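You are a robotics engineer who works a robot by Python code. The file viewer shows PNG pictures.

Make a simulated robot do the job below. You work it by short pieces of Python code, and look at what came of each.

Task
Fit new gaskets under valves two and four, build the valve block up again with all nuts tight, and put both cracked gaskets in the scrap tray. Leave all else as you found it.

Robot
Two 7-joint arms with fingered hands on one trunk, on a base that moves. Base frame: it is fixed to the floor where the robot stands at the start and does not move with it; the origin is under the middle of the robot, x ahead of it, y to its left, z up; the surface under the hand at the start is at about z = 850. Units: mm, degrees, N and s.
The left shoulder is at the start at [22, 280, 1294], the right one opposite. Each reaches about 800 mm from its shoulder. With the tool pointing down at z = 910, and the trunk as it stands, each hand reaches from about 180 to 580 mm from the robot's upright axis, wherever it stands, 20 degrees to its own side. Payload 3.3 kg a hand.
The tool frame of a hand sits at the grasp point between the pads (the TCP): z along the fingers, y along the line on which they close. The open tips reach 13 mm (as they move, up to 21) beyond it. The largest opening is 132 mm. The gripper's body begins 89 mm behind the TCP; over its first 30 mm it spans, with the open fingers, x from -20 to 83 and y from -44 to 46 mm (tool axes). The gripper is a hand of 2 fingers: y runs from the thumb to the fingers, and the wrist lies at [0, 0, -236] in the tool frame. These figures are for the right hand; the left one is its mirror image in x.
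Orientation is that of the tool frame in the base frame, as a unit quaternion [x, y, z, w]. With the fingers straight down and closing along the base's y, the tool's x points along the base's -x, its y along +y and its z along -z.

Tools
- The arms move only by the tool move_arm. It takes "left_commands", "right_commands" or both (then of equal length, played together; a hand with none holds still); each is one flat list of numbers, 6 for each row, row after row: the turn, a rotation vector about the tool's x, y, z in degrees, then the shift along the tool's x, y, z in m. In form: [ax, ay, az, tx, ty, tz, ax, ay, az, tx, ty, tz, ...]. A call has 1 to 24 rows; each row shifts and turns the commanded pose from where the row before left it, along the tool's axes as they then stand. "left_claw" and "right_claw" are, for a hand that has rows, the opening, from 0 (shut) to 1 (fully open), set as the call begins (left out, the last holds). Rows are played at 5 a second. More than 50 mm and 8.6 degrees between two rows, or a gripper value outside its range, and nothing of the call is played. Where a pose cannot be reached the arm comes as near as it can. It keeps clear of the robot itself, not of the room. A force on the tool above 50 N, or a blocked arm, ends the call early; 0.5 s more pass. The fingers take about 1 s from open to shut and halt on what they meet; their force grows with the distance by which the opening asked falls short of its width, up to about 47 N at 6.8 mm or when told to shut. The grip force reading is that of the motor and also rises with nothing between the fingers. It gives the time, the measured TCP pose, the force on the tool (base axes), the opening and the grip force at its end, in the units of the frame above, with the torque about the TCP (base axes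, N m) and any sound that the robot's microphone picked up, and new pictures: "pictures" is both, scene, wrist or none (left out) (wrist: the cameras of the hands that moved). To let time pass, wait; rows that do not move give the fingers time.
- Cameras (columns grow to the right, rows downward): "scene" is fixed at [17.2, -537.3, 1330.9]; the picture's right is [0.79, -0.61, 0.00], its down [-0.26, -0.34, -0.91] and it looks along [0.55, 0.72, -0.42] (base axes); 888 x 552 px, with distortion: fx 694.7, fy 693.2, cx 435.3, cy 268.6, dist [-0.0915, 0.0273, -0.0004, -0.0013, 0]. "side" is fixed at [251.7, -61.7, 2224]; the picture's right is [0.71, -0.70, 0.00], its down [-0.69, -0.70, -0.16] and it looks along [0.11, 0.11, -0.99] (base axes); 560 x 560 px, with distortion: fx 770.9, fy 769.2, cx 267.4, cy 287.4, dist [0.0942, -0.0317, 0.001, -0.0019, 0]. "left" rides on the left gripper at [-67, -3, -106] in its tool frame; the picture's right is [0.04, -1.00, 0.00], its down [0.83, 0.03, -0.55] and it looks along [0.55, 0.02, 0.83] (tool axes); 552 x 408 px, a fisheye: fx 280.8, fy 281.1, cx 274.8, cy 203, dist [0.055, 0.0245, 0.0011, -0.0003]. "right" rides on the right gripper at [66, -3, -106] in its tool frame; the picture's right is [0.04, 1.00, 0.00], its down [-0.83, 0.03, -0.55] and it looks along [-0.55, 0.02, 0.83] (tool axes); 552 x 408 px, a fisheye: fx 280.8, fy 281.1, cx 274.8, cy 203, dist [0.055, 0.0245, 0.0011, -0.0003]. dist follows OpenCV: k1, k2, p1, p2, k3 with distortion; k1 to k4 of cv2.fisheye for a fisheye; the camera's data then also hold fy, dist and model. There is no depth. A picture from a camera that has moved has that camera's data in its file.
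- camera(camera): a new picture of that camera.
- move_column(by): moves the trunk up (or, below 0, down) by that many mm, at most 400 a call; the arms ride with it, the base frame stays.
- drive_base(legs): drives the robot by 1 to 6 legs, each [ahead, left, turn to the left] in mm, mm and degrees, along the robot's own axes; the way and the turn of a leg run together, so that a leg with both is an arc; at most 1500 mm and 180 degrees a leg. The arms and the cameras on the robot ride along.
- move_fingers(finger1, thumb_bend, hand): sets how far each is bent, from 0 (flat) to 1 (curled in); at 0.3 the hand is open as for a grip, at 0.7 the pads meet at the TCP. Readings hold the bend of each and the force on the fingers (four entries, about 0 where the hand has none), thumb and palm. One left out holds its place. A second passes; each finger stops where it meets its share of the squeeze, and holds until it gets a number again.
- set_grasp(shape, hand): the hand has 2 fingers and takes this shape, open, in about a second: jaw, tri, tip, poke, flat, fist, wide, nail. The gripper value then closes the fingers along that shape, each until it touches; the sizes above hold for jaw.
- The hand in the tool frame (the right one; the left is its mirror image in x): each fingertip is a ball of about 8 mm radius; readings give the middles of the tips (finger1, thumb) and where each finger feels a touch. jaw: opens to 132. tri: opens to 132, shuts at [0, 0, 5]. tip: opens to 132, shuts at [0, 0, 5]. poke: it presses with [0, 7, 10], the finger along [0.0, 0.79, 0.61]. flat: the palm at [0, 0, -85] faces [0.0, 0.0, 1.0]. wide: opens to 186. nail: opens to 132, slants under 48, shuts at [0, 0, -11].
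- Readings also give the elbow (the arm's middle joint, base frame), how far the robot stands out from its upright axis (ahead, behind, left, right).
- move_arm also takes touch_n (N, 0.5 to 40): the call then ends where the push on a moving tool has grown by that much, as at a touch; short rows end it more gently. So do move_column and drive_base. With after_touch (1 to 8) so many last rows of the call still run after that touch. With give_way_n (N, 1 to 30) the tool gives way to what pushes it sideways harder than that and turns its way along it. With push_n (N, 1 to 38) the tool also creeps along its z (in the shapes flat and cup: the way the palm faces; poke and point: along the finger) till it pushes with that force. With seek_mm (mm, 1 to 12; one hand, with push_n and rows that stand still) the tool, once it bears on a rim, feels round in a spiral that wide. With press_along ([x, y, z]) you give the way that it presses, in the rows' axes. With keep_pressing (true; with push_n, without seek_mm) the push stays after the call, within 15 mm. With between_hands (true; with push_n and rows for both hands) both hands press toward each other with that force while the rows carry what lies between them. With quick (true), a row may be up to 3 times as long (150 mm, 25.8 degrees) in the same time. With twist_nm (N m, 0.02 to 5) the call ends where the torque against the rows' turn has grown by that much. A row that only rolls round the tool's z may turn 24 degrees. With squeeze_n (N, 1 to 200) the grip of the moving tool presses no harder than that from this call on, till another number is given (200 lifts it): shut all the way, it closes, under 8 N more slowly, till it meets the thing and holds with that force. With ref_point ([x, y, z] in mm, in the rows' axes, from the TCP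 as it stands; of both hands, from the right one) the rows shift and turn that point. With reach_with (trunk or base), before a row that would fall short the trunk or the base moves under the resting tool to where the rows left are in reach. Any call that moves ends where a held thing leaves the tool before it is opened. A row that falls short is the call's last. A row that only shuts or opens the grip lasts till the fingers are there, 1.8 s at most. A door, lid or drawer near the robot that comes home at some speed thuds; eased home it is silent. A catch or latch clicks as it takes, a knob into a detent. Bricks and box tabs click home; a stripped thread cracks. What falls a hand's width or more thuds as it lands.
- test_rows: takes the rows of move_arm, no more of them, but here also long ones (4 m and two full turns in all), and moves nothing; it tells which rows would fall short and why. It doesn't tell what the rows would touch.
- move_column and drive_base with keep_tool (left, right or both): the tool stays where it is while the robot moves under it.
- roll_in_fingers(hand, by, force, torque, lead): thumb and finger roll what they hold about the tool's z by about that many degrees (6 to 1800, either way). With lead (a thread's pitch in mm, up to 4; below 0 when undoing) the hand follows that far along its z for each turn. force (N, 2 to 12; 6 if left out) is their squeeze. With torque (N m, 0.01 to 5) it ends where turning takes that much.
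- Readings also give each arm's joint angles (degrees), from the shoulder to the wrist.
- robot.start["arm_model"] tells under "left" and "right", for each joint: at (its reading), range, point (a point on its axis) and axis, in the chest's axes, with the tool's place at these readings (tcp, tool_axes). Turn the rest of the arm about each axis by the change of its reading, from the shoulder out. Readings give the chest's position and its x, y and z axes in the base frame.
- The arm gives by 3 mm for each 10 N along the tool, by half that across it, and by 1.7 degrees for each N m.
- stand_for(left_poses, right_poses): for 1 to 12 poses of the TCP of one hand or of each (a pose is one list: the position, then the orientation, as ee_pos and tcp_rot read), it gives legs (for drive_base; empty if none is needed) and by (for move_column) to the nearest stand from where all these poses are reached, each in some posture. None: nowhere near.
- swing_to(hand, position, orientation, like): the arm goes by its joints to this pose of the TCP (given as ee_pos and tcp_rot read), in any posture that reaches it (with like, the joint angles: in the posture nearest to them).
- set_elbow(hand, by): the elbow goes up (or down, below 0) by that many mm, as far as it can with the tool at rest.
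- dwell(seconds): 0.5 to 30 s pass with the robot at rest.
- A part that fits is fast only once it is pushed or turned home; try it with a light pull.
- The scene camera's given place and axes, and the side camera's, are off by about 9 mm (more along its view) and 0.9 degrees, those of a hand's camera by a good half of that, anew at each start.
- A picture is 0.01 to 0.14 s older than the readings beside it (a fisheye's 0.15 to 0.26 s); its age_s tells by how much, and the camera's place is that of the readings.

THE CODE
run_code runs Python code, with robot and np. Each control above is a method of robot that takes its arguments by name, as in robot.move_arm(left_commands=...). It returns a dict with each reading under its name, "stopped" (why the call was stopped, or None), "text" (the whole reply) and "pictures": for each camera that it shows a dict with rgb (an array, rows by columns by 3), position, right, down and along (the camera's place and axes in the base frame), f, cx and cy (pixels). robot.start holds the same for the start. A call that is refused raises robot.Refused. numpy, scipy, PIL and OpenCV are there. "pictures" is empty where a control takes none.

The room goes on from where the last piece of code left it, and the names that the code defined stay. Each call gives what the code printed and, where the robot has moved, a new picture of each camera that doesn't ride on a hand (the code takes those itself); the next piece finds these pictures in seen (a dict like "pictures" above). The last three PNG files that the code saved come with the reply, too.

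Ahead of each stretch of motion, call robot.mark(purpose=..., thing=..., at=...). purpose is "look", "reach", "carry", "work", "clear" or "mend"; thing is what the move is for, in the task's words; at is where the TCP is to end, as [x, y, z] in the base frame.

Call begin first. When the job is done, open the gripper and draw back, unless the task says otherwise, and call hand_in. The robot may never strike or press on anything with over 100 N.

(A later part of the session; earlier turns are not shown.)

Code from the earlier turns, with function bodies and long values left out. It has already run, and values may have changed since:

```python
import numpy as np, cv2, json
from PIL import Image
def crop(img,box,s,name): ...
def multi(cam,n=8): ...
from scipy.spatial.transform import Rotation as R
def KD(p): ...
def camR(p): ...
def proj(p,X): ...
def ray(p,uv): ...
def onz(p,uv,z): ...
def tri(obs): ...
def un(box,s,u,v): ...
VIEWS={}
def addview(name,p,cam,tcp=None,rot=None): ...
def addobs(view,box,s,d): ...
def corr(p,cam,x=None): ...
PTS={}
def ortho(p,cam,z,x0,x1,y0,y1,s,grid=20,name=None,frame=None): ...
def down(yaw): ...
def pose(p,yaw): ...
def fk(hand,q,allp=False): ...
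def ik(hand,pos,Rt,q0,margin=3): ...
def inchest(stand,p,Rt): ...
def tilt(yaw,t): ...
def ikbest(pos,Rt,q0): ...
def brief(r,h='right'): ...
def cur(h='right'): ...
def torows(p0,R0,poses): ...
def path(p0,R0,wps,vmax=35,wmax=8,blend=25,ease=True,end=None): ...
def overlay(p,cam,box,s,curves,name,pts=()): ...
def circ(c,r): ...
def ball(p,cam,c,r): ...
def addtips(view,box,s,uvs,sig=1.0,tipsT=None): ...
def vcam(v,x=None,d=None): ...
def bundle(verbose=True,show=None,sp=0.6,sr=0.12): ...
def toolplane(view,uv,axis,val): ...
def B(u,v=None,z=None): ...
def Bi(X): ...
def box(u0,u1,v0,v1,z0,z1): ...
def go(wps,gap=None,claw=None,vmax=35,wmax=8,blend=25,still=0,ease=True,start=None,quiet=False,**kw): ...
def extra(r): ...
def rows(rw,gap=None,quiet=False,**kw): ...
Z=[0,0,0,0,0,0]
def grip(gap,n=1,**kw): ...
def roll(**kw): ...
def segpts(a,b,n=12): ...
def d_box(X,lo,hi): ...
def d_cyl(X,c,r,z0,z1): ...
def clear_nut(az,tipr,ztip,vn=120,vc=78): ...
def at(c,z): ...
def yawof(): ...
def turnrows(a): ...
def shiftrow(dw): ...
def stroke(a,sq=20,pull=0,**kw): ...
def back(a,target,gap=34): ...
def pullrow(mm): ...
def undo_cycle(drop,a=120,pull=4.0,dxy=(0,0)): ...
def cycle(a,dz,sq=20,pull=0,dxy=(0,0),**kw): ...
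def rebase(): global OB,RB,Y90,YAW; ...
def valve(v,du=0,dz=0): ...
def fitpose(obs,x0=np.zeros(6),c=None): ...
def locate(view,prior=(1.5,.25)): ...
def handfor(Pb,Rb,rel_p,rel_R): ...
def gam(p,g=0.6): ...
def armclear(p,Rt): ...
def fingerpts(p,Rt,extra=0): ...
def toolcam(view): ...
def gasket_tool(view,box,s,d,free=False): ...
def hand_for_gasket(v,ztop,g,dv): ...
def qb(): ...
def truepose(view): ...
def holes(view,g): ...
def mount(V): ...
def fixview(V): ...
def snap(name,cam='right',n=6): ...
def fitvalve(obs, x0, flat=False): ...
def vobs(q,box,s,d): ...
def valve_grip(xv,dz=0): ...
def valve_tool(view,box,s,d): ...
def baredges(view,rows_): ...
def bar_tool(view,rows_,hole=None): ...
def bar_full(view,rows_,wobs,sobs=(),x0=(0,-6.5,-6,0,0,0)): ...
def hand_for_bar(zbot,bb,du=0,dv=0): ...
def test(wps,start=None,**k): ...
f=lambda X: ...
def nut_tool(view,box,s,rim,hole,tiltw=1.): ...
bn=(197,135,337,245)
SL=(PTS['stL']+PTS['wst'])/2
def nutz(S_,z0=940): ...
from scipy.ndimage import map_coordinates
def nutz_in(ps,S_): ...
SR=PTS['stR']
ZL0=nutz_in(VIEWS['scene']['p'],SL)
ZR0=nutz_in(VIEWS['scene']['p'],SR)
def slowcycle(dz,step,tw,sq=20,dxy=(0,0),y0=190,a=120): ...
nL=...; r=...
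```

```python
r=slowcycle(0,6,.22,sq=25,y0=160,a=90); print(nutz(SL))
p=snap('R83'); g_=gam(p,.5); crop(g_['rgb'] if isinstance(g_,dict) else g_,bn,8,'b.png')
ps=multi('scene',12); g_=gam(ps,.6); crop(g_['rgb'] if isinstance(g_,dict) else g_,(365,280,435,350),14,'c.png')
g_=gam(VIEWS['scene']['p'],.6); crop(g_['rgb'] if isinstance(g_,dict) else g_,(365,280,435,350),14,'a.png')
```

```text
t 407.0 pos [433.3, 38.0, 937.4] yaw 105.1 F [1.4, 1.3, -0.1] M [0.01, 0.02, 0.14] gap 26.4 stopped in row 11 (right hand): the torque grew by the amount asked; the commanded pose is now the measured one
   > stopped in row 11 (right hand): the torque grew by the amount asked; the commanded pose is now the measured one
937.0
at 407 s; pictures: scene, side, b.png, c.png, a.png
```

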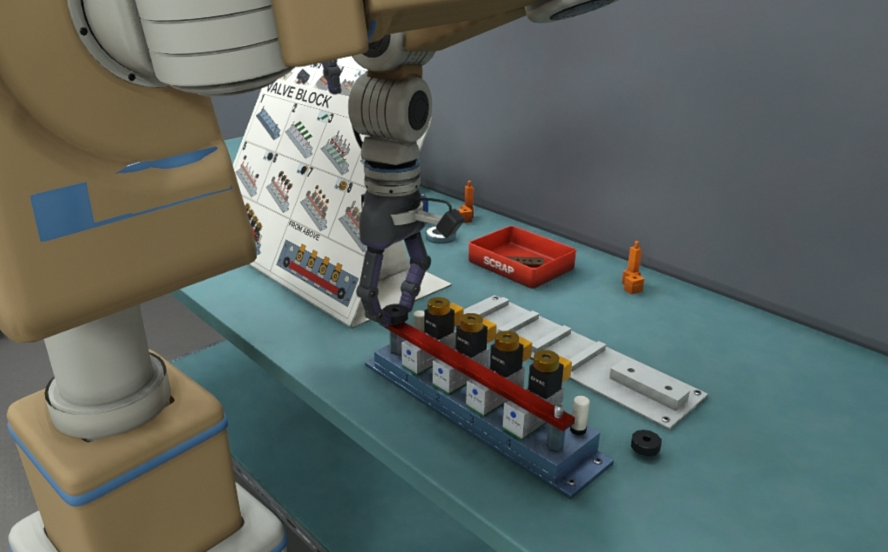

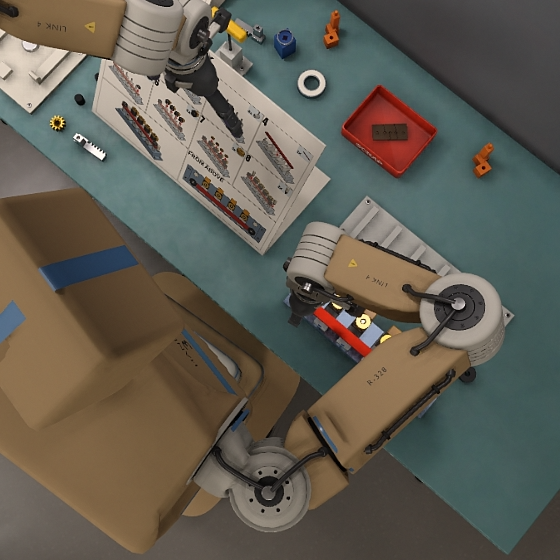

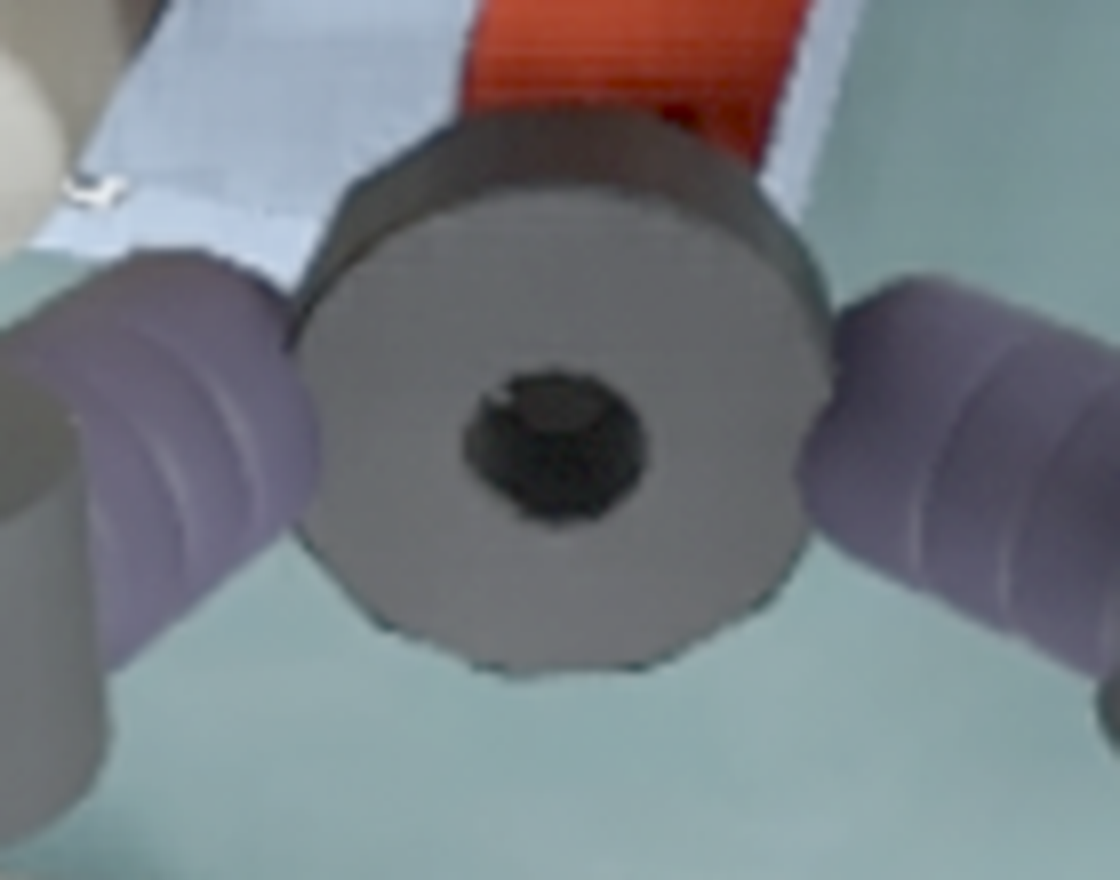

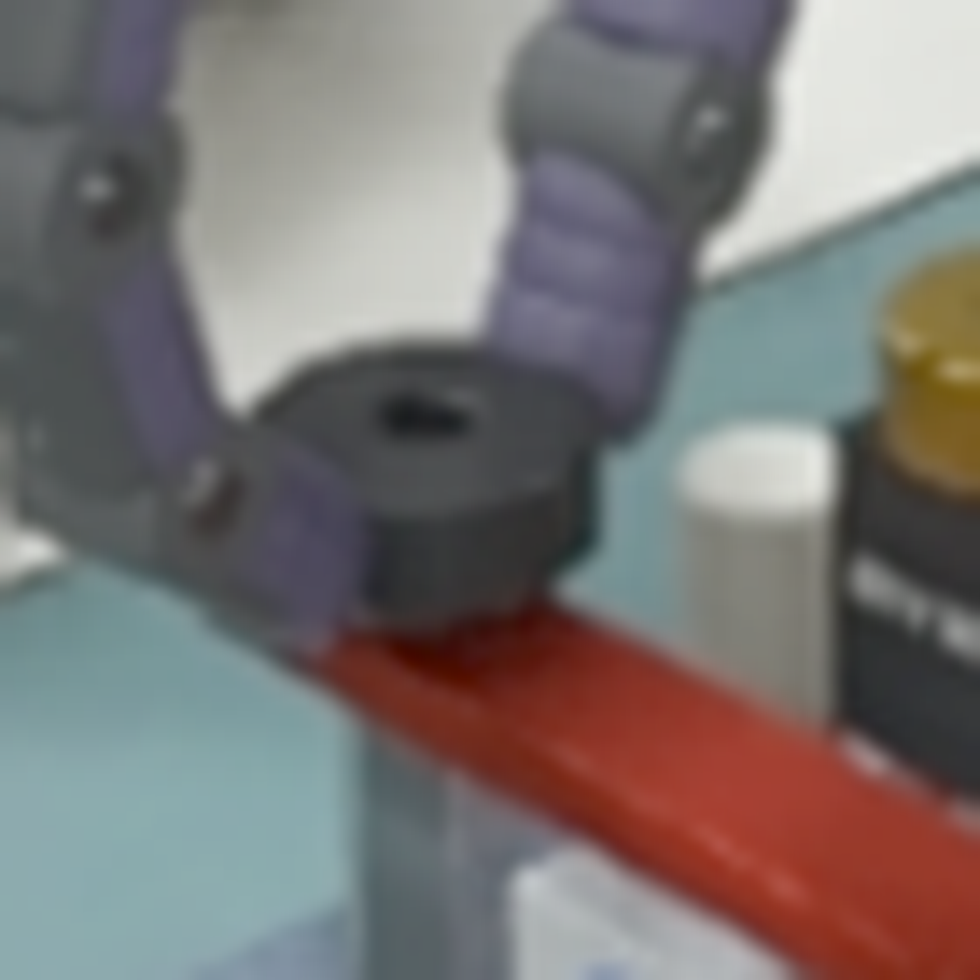

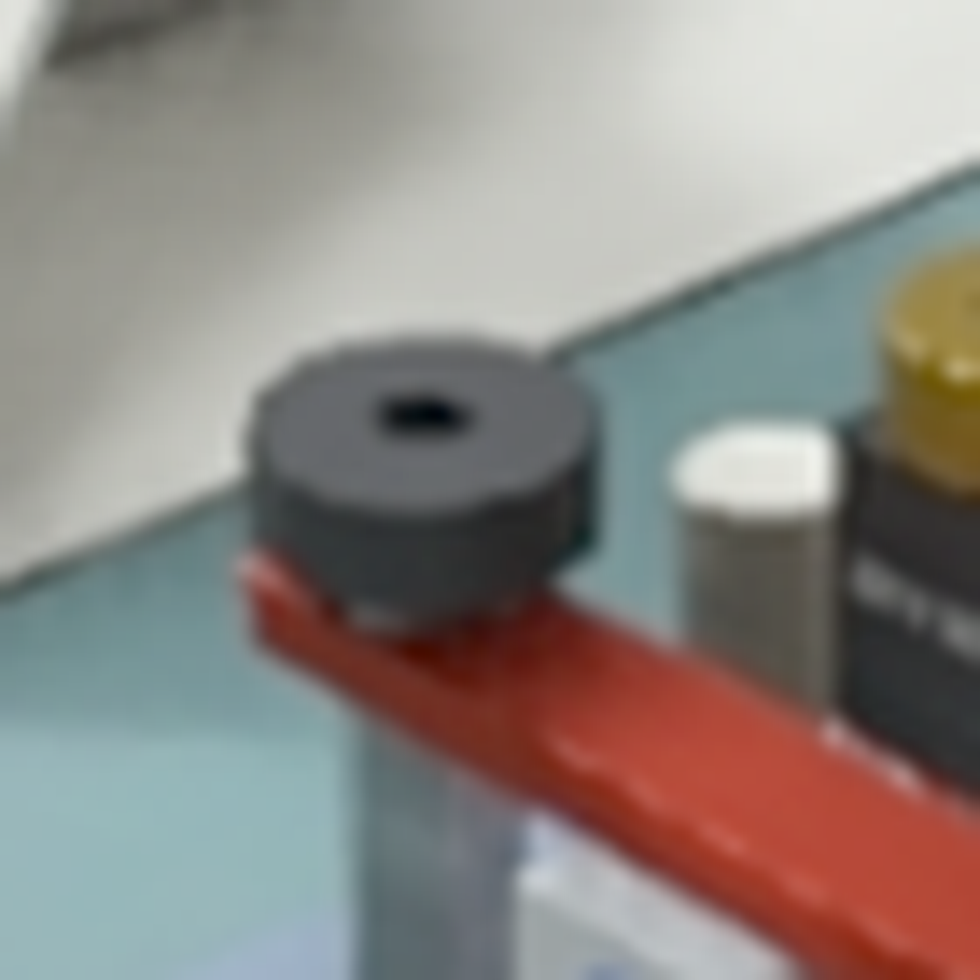

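```python
bx=(0,0,552,408)
NRp=onz(vcam('R63'),un(bx,3,597,538),868.0)[0]; print(NRp)
p0,R0=cur()
robot.mark(purpose='clear',thing='left nut',at=[float(x) for x in at(p0,965)])
r=rows([Z],gap=38,quiet=True)
robot.mark(purpose='reach',thing='right nut',at=[float(x) for x in at(NRp,867.6)])
wps=[(at(p0,988),R0),(B(50,-90,988),down(113)),(at(NRp,950),down(119)),(at(NRp,888),down(119))]
r=go(wps,gap=40,vmax=35,blend=25,still=2)
p=snap('R84'); g_=gam(p,.6); Image.fromarray(g_['rgb'] if isinstance(g_,dict) else g_).resize((1656,1224),Image.LANCZOS).save('a.png')
g_=gam(p,.5); crop(g_['rgb'] if isinstance(g_,dict) else g_,(197,115,337,225),10,'b.png')
```

```text
[ 547.14 -242.93  868.  ]
t 412.1 stop None pos [548.1, -242.2, 888.7] rot [ -0.14  -0.14 118.82] F [0.4, 0.3, -0.4] M [0.01, -0.03, -0.02] gap 39.4 grip 0.0 q [99.2, 61.4, -128.4, 94.5, -59.0, 1.6, -77.2]
at 412 s; pictures: scene, side, a.png, b.png
```

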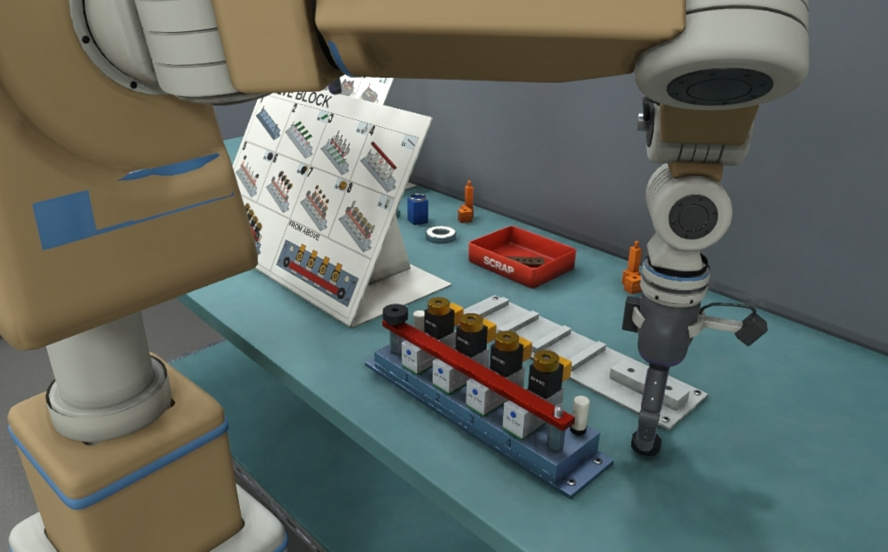

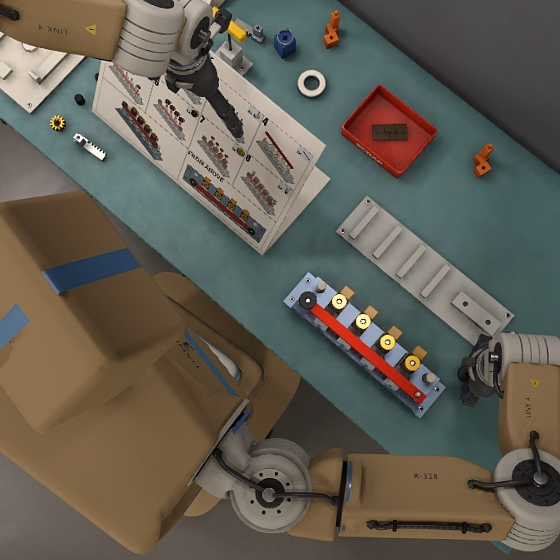

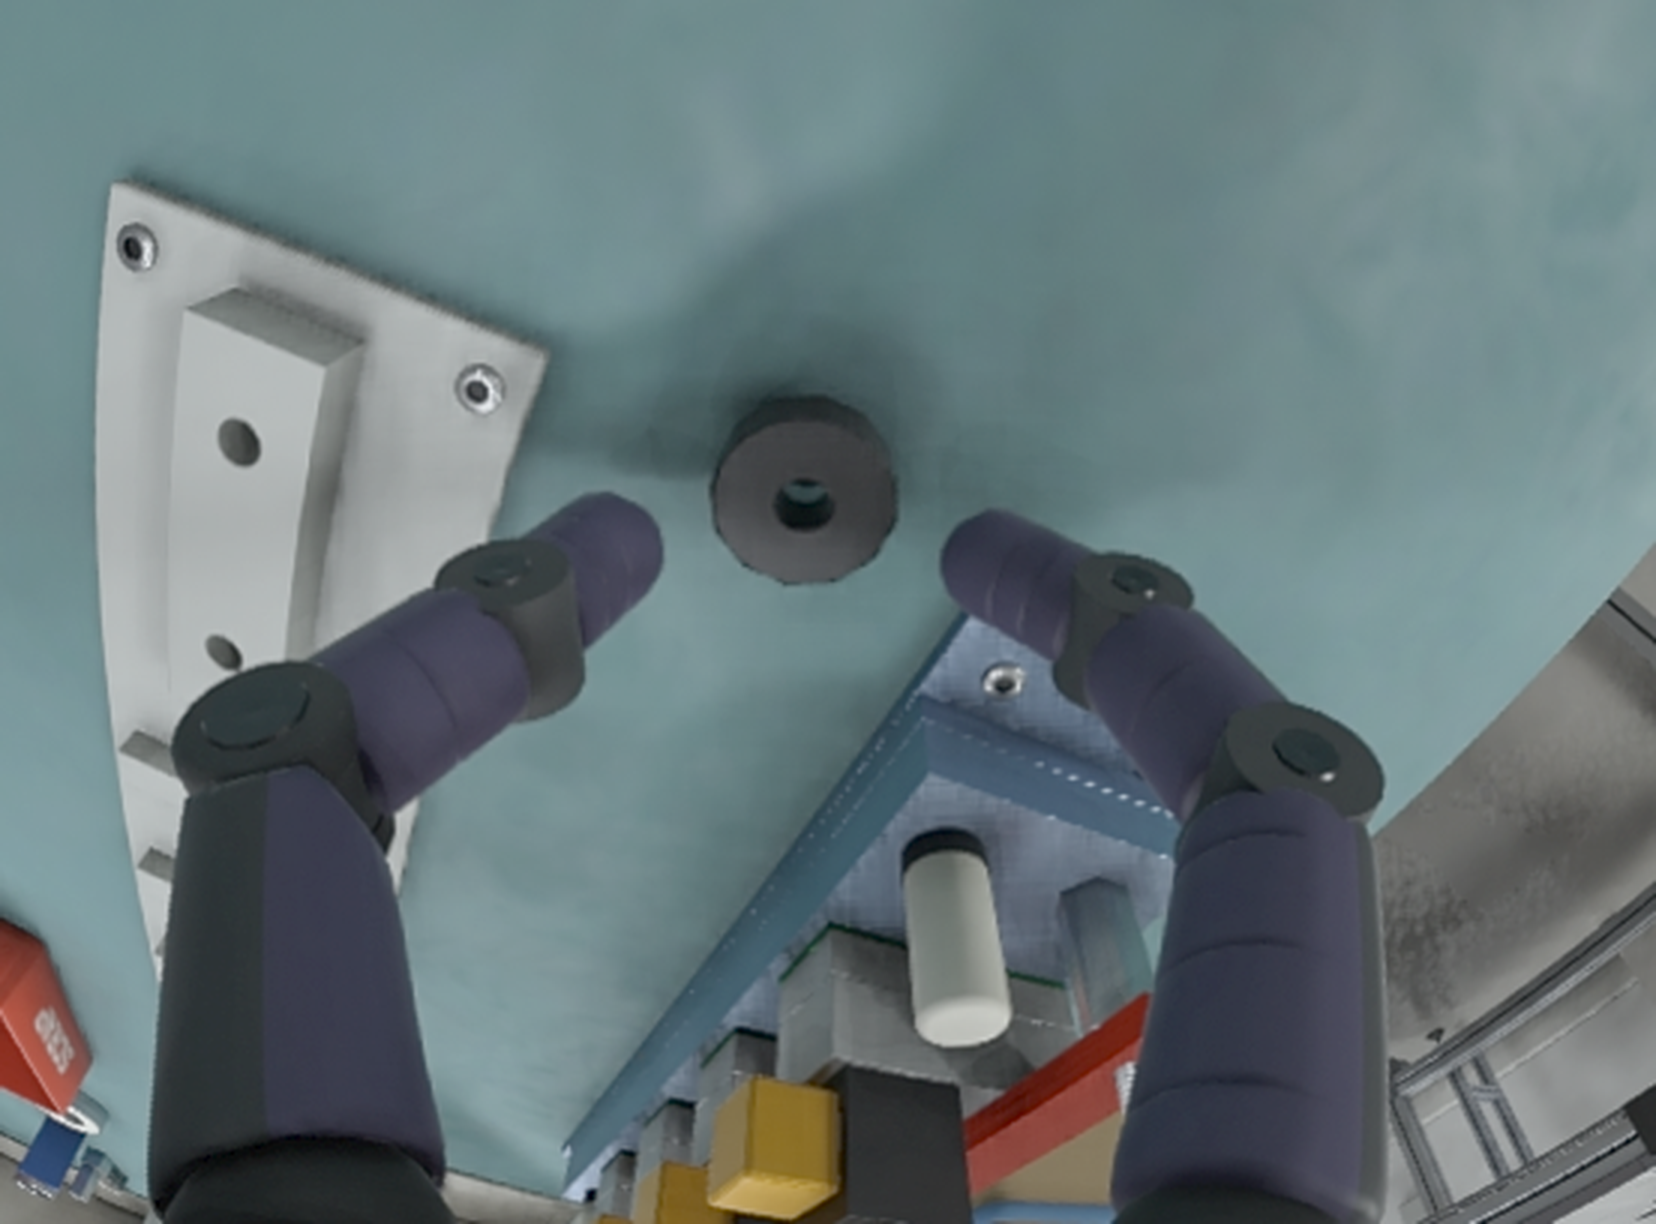

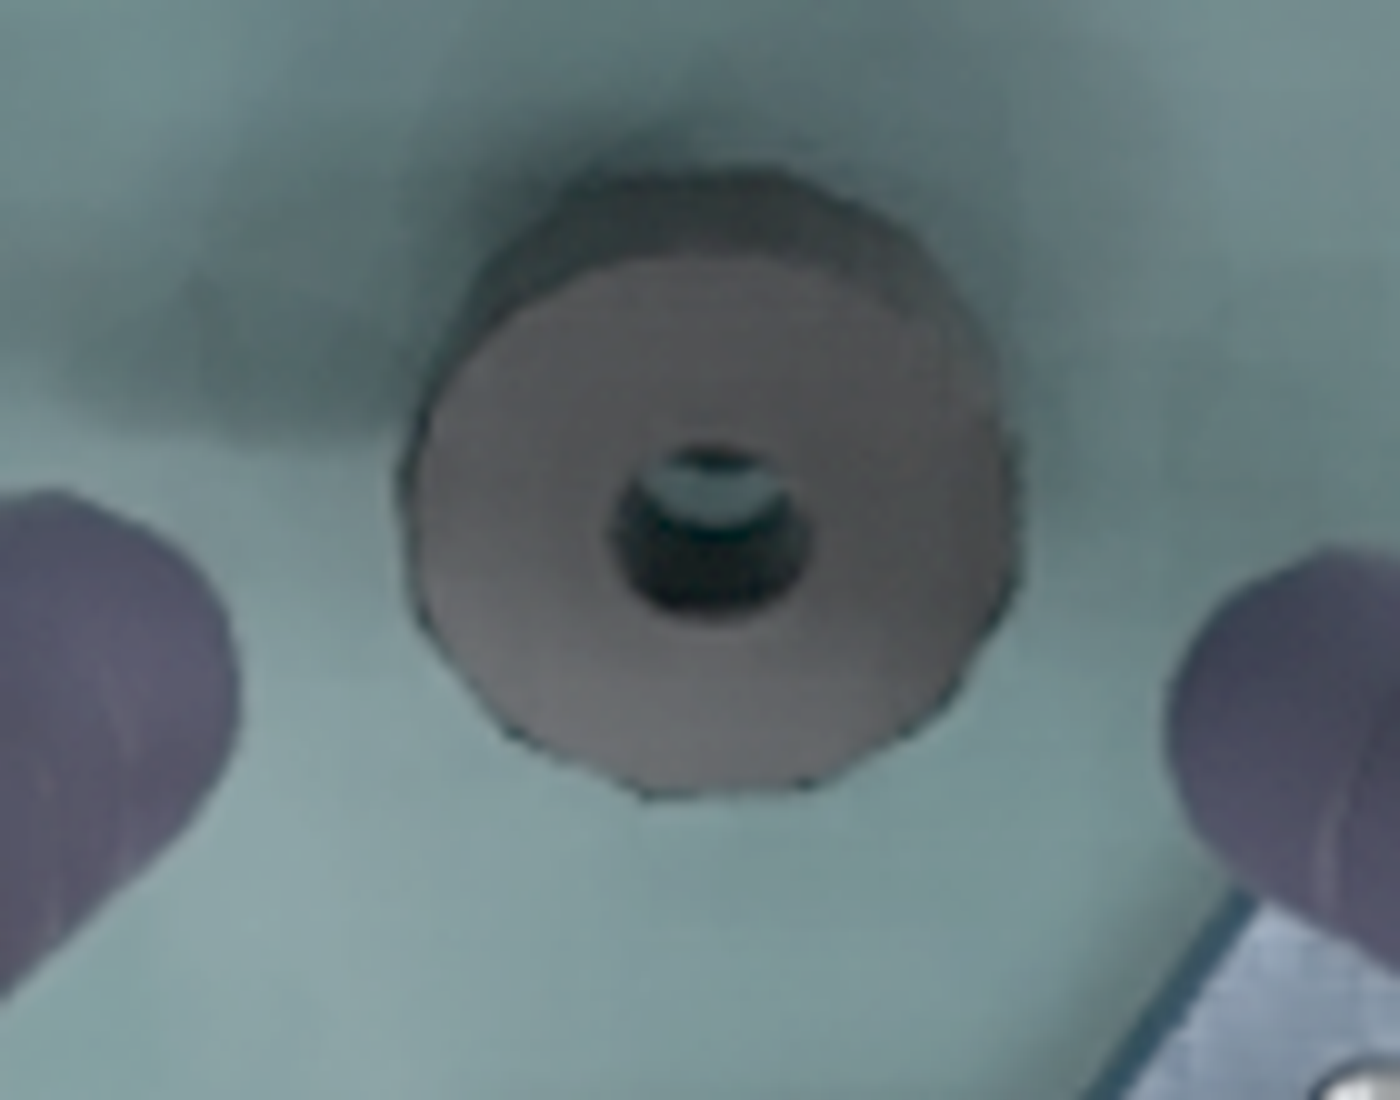

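```python
bx=(0,0,552,408)
addobs('R84',bx,3,{'tRr':(136,246),'tRf':(479,388),'hR':(239,442),'hL':(224,651),'bRr':(1003,681),'sR':(962,1021)})
locate('R84',prior=(2.5,.3))
NRp=onz(vcam('R84'),un((197,115,337,225),10,711,534),868.0)[0]; print(NRp,truepose('R84')[0])
r=go([(at(NRp,867.6),down(119))],start=truepose('R84'),gap=35,vmax=10,still=2)
p=snap('R85'); g_=gam(p,.5); crop(g_['rgb'] if isinstance(g_,dict) else g_,bn,10,'a.png')
```

```text
R84 corr [-0.42 -0.62  0.31  0.25  0.05  0.  ] rms px 0.21 true tcp in block [  75.94 -169.21  888.88]
[ 546.95 -243.02  868.  ] [ 546.78 -243.    888.88]
t 413.3 stop None pos [546.6, -242.2, 868.5] rot [ -0.69   0.14 119.33] F [0.1, -0.4, -0.9] M [0.04, 0.0, 0.02] gap 35.4 grip 0.1 q [91.8, 61.0, -123.6, 91.7, -57.4, -0.9, -79.5]
at 413 s; pictures: scene, side, a.png
```

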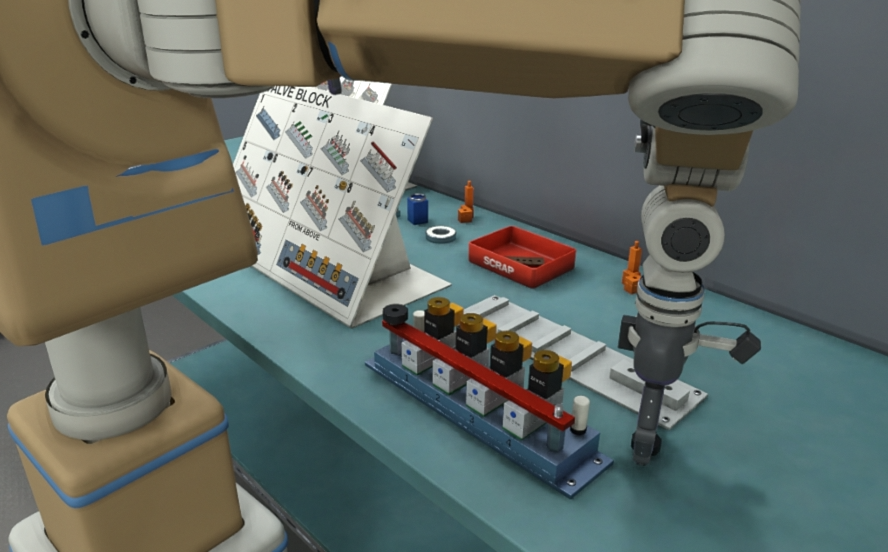

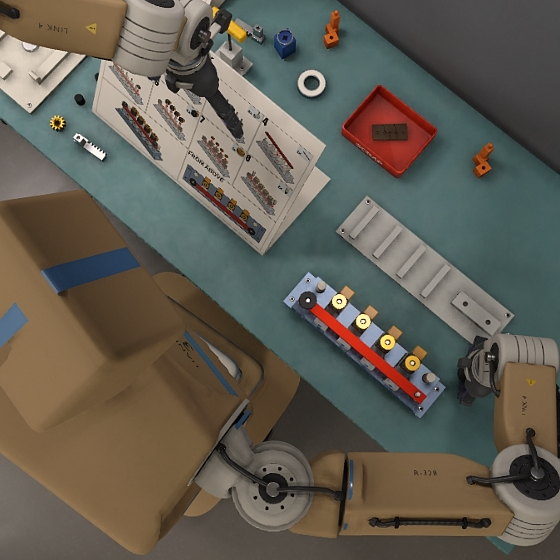

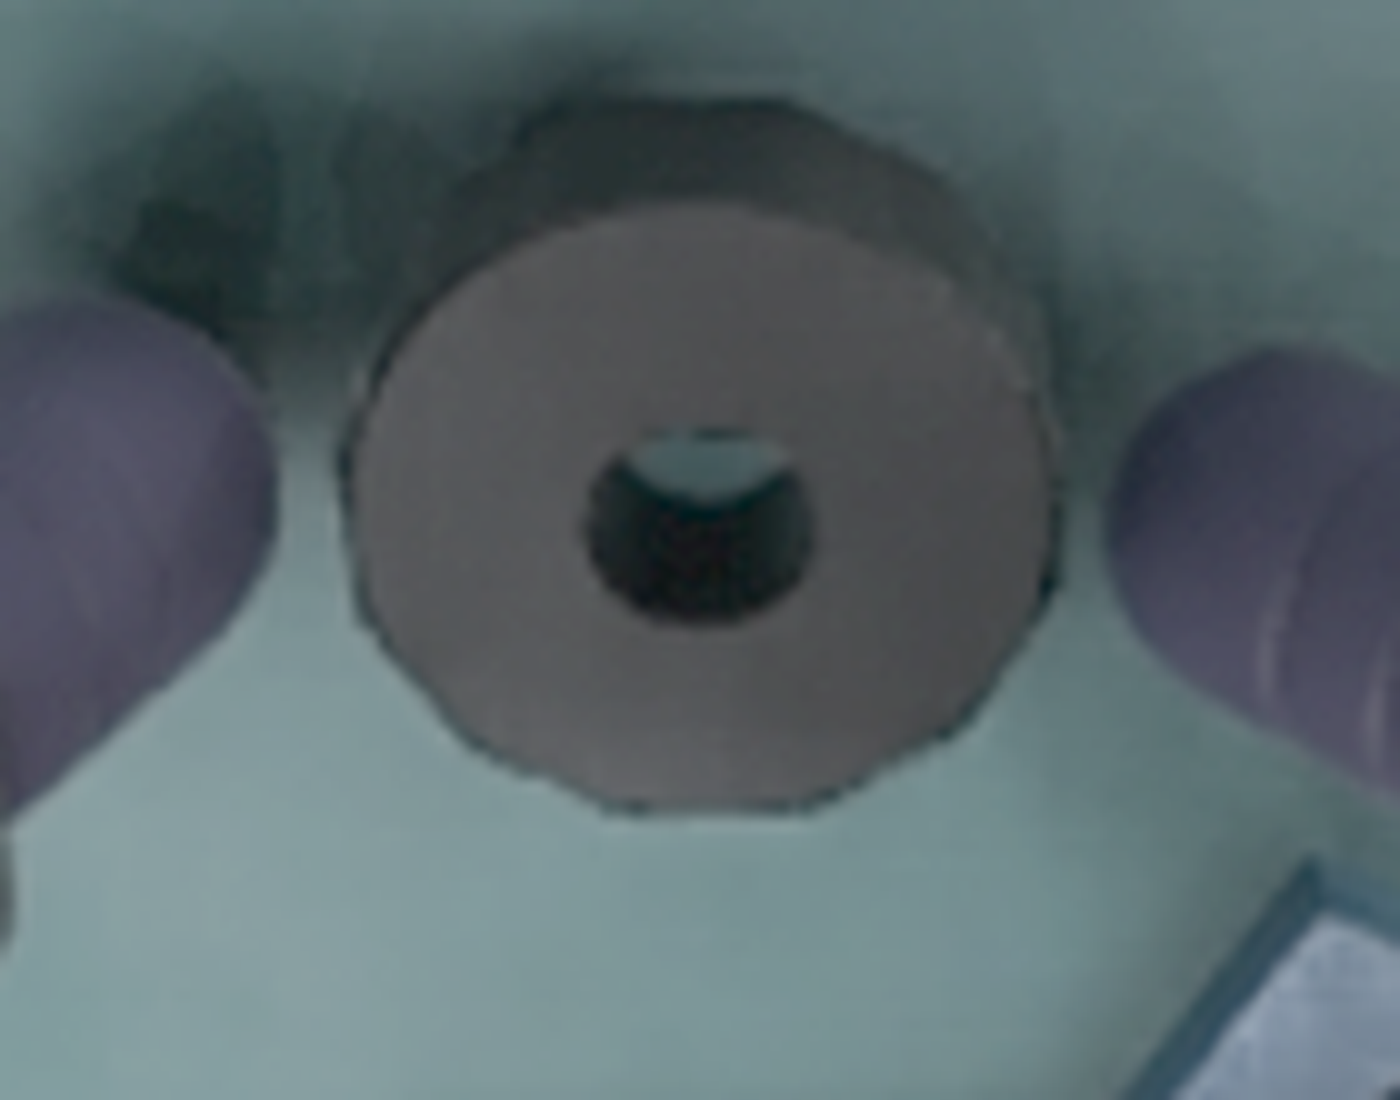

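```python
n=nut_tool('R85',bn,10,[(700,200),(470,265),(355,440),(365,620),(480,750),(700,812),(950,735),(1055,580),(1050,440),(940,285)],(701,527))
if abs(n[0])>.8 or n[2]>1.5:
    r=rows([[0,0,0,n[0]*.7/1000,0,max(n[2],0)*.7/1000]])
r=grip(0,2,squeeze_n=20)
assert 22<r['right_finger_gap']<29
robot.mark(purpose='carry',thing='right nut',at=[float(x) for x in at(SR,942)])
p0,R0=at(NRp,868),cur()[1]
r=go([(at(p0,945),down(119)),(at(SR,978)+[10,-8,0],down(119)),(at(SR,956),down(119))],start=(p0,R0),vmax=30,blend=25,still=2)
p=snap('R86'); g_=gam(p,.6); Image.fromarray(g_['rgb'] if isinstance(g_,dict) else g_).resize((1656,1224),Image.LANCZOS).save('a.png')
g_=gam(p,.5); crop(g_['rgb'] if isinstance(g_,dict) else g_,bn,10,'b.png')
ps=multi('scene',12); g_=gam(ps,.6); crop(g_['rgb'] if isinstance(g_,dict) else g_,(525,365,595,435),16,'c.png')
```

```text
R85 nut top in tool [ 1.71 -0.08 -0.22] tilt [-0.  0.] rms 0.13
t 413.8 stop None pos [547.4, -244.1, 868.2] rot [ -0.69  -0.   119.33] F [0.3, -0.9, 0.1] M [0.0, -0.01, 0.03] gap 35.4 grip 0.0 q [91.9, 61.2, -123.7, 91.7, -57.4, -0.9, -79.6]
t 415.0 stop None pos [547.4, -244.1, 868.1] rot [ -0.69  -0.   119.33] F [0.1, 1.3, 0.0] M [0.0, 0.05, 0.02] gap 25.7 grip 20.1 q [91.9, 61.2, -123.7, 91.7, -57.4, -0.9, -79.6]
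   tips [[-0.5, 20.0, 5.5], [-0.4, -19.0, 3.7]] [18.1, 0.1, 0.0, 0.1, 18.2, 0.0]
t 417.1 stop None pos [451.4, -201.3, 958.5] rot [  0.28   0.28 118.82] F [0.2, 0.0, -1.5] M [-0.03, 0.03, 0.0] gap 25.8 grip 19.5 q [105.5, 73.6, -116.7, 128.9, -78.0, -4.1, -55.4]
at 417 s; pictures: scene, side, a.png, b.png, c.png
```

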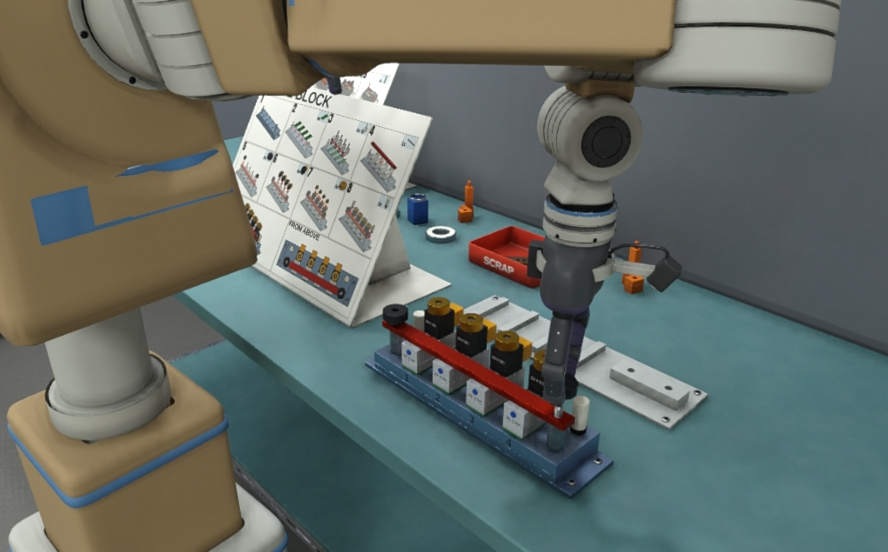

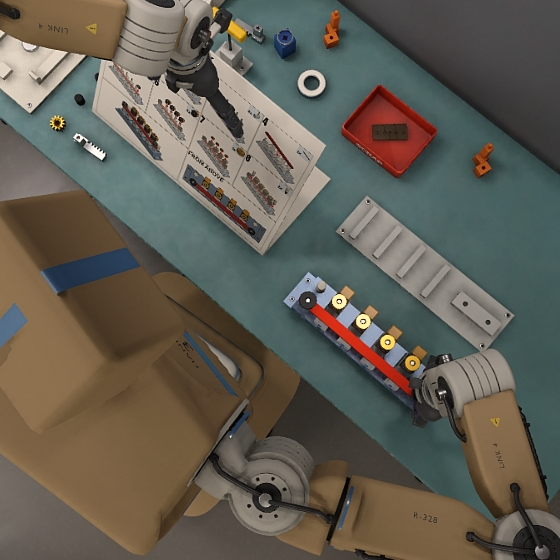

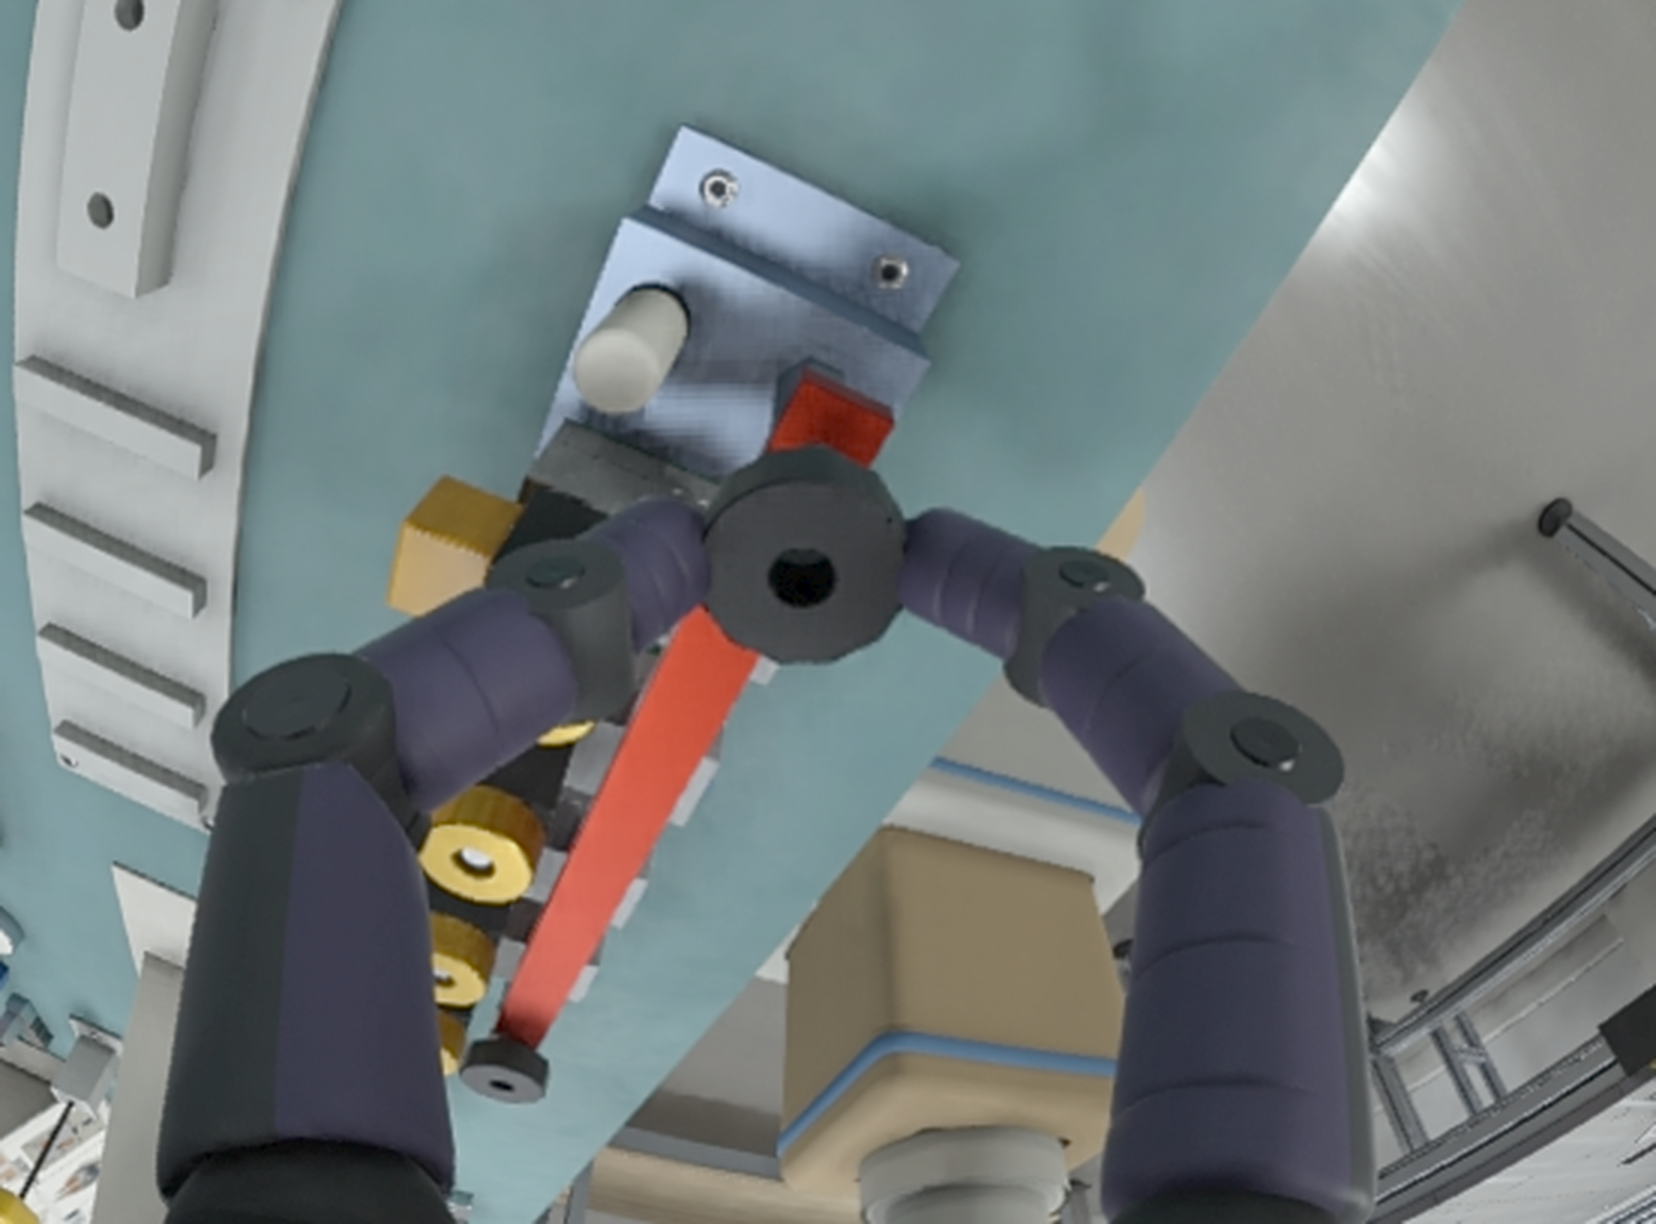

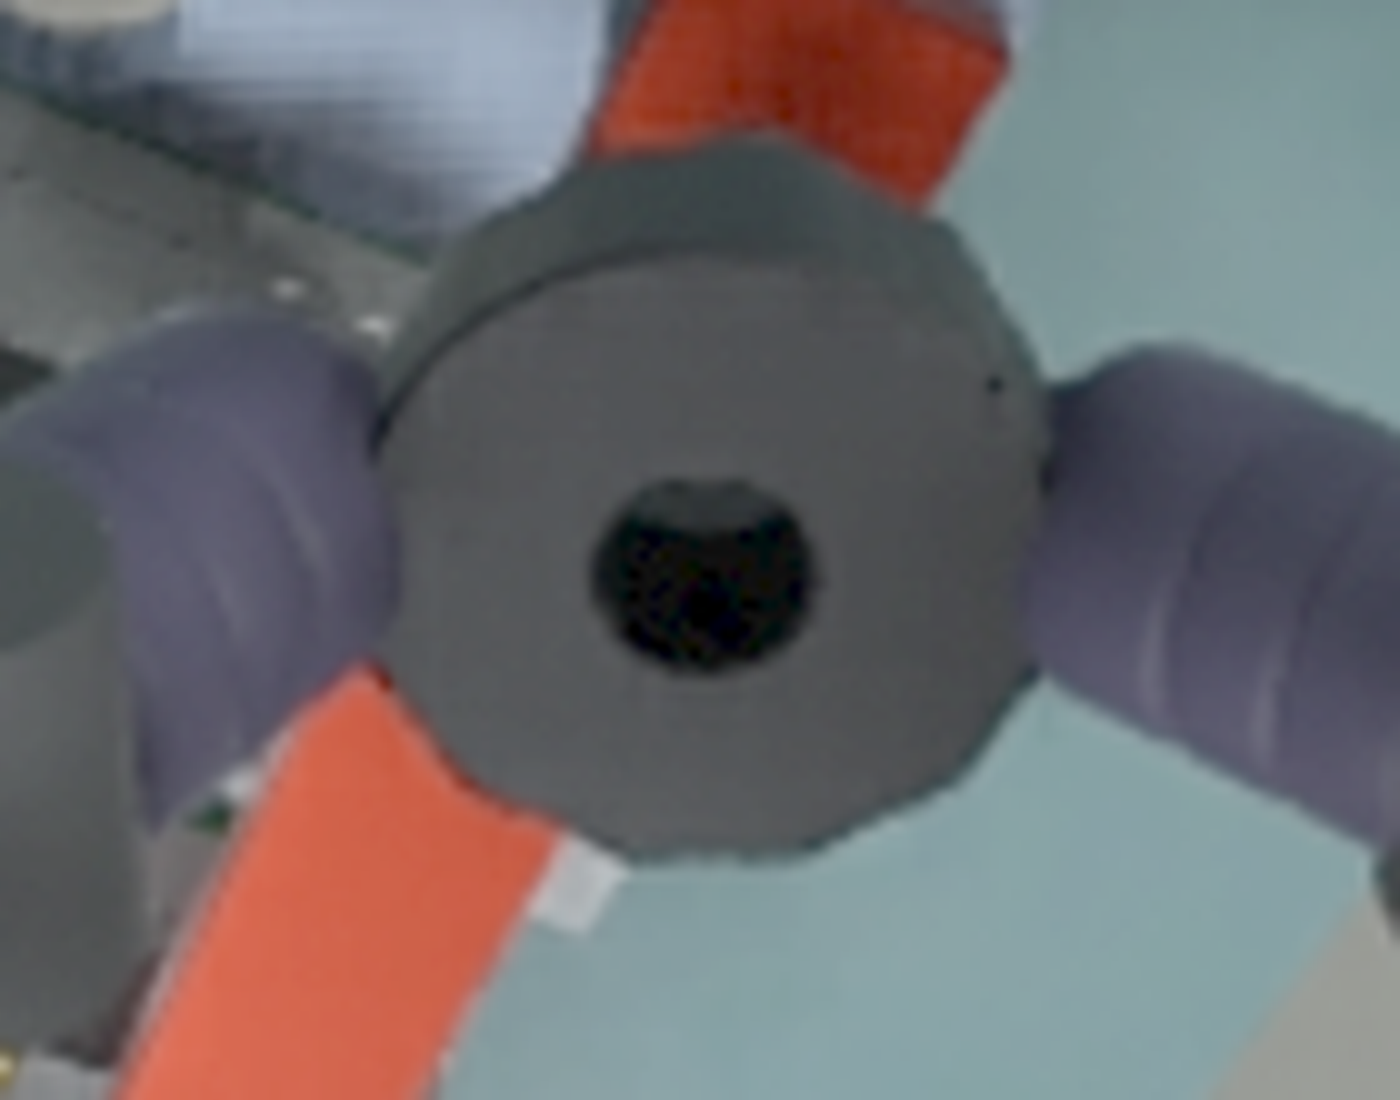

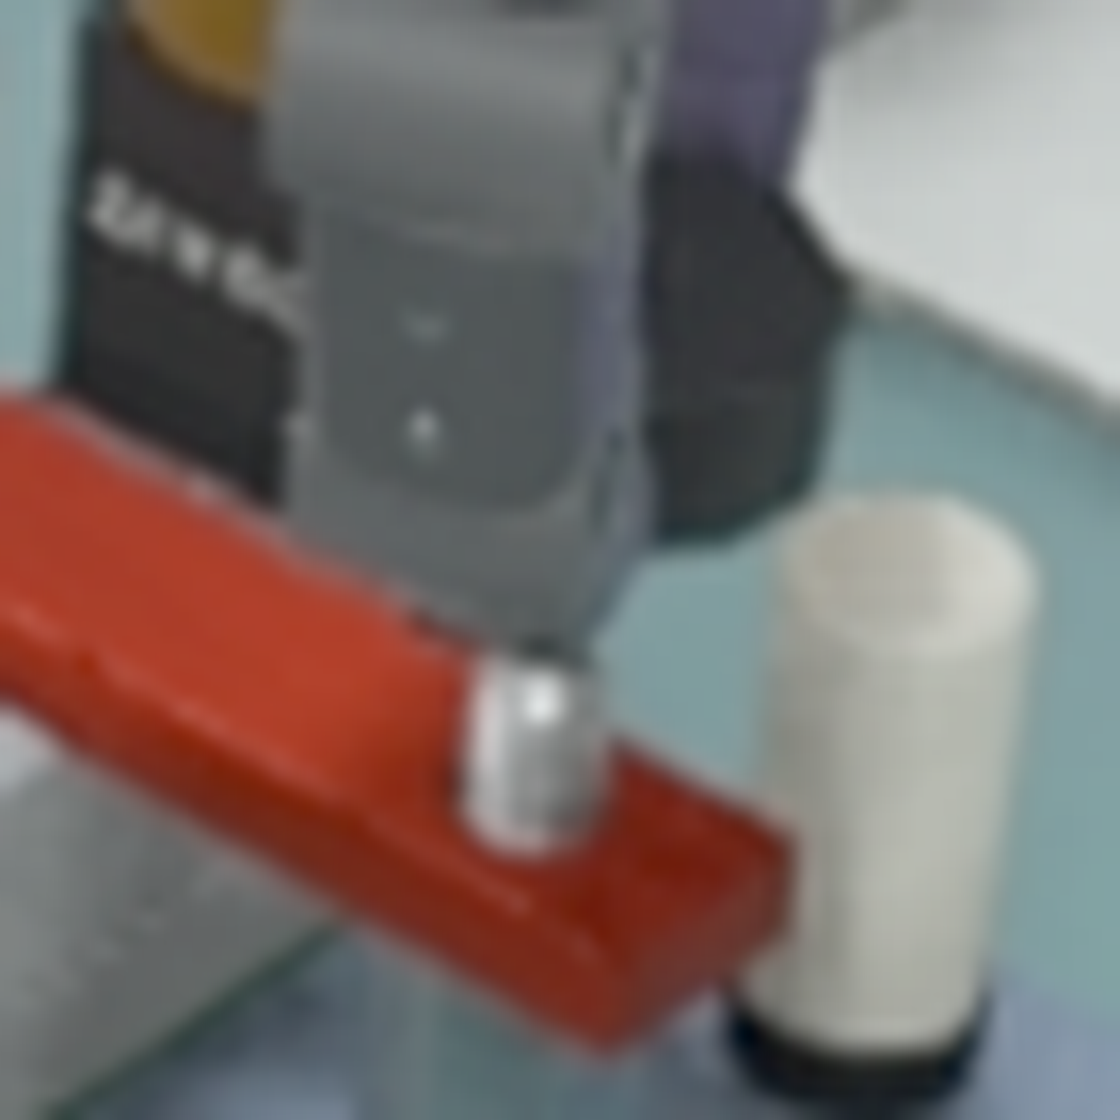

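```python
bx=(0,0,552,408)
addobs('R86',bx,3,{'bRr':(718,188),'bRf':(889,272),'sR':(615,372),'c3':(473,861),'nL':(502,1085),'hL':(100,210),'hR':(129,13),'kRf':(931,364),'kRr':(624,217)})
locate('R86',prior=(2.5,.3))
n=nut_tool('R86',bn,10,[(710,252),(500,310),(380,440),(385,680),(480,800),(710,860),(950,790),(1030,680),(1040,490),(940,330)],(704,577),tiltw=.1)
P_,R_=truepose('R86'); C=P_+R_.apply(n[:3]); print('nut top',C,'stud',SR,'offset',(C-SR).round(2), 'nR',PTS['nR'])
```

```text
R86 corr [ 1.09  0.07 -0.73 -0.01 -0.22 -0.03] rms px 0.33 true tcp in block [ -15.48 -119.69  957.71]
R86 nut top in tool [-0.95  0.13  0.14] tilt [ 0.1 -1.3] rms 0.17
nut top [ 451.11 -200.2   957.57] stud [ 451.31 -201.38  931.11] offset [-0.2   1.19 26.46] nR [ 451.24 -200.97  937.49]
at 417 s; pictures: none, as the robot has not moved
```

```python
r=rows([shiftrow([.15,-.8,-4]),shiftrow([0,0,-3.5])]+[shiftrow([0,0,-3])]*4,touch_n=4)
z=r['right_ee_pos'][2]
p=snap('R87'); g_=gam(p,.6); Image.fromarray(g_['rgb'] if isinstance(g_,dict) else g_).resize((1104,816),Image.LANCZOS).save('a.png')
if r['stopped'] and 939<z<943.8:
    robot.mark(purpose='work',thing='right nut',at=[float(x) for x in at(SR,937.5)])
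    r=rows(turnrows(120),push_n=3,twist_nm=.2)
    print(yawof(),nutz(SR))
ps=multi('scene',12); g_=gam(ps,.6); crop(g_['rgb'] if isinstance(g_,dict) else g_,(525,365,595,435),16,'c.png')
```

```text
t 418.9 stop stopped in row 6 (right hand): the force on the tool changed by as much as was asked; the commanded pose now lies on the row's line, as far along as the tool got pos [451.8, -201.4, 941.6] rot [  0.41   0.28 118.82] F [-2.0, 0.7, 0.3] M [0.0, 0.0, 0.01] gap 25.5 grip 19.5 q [102.3, 73.1, -117.5, 127.0, -75.1, -6.6, -57.2]
   > stopped in row 6 (right hand): the force on the tool changed by as much as was asked; the commanded pose now lies on the row's line, as far along as the tool got
t 420.6 stop None pos [451.1, -202.8, 940.7] rot [ 0.34  0.23 -1.15] F [-3.7, -0.3, 2.2] M [0.01, 0.02, 0.04] gap 25.5 grip 20.3 q [94.9, 74.4, -108.5, 126.9, -77.7, -7.3, 62.2]
-1.1451843271090736 941.85
at 421 s; pictures: scene, side, a.png, c.png
```

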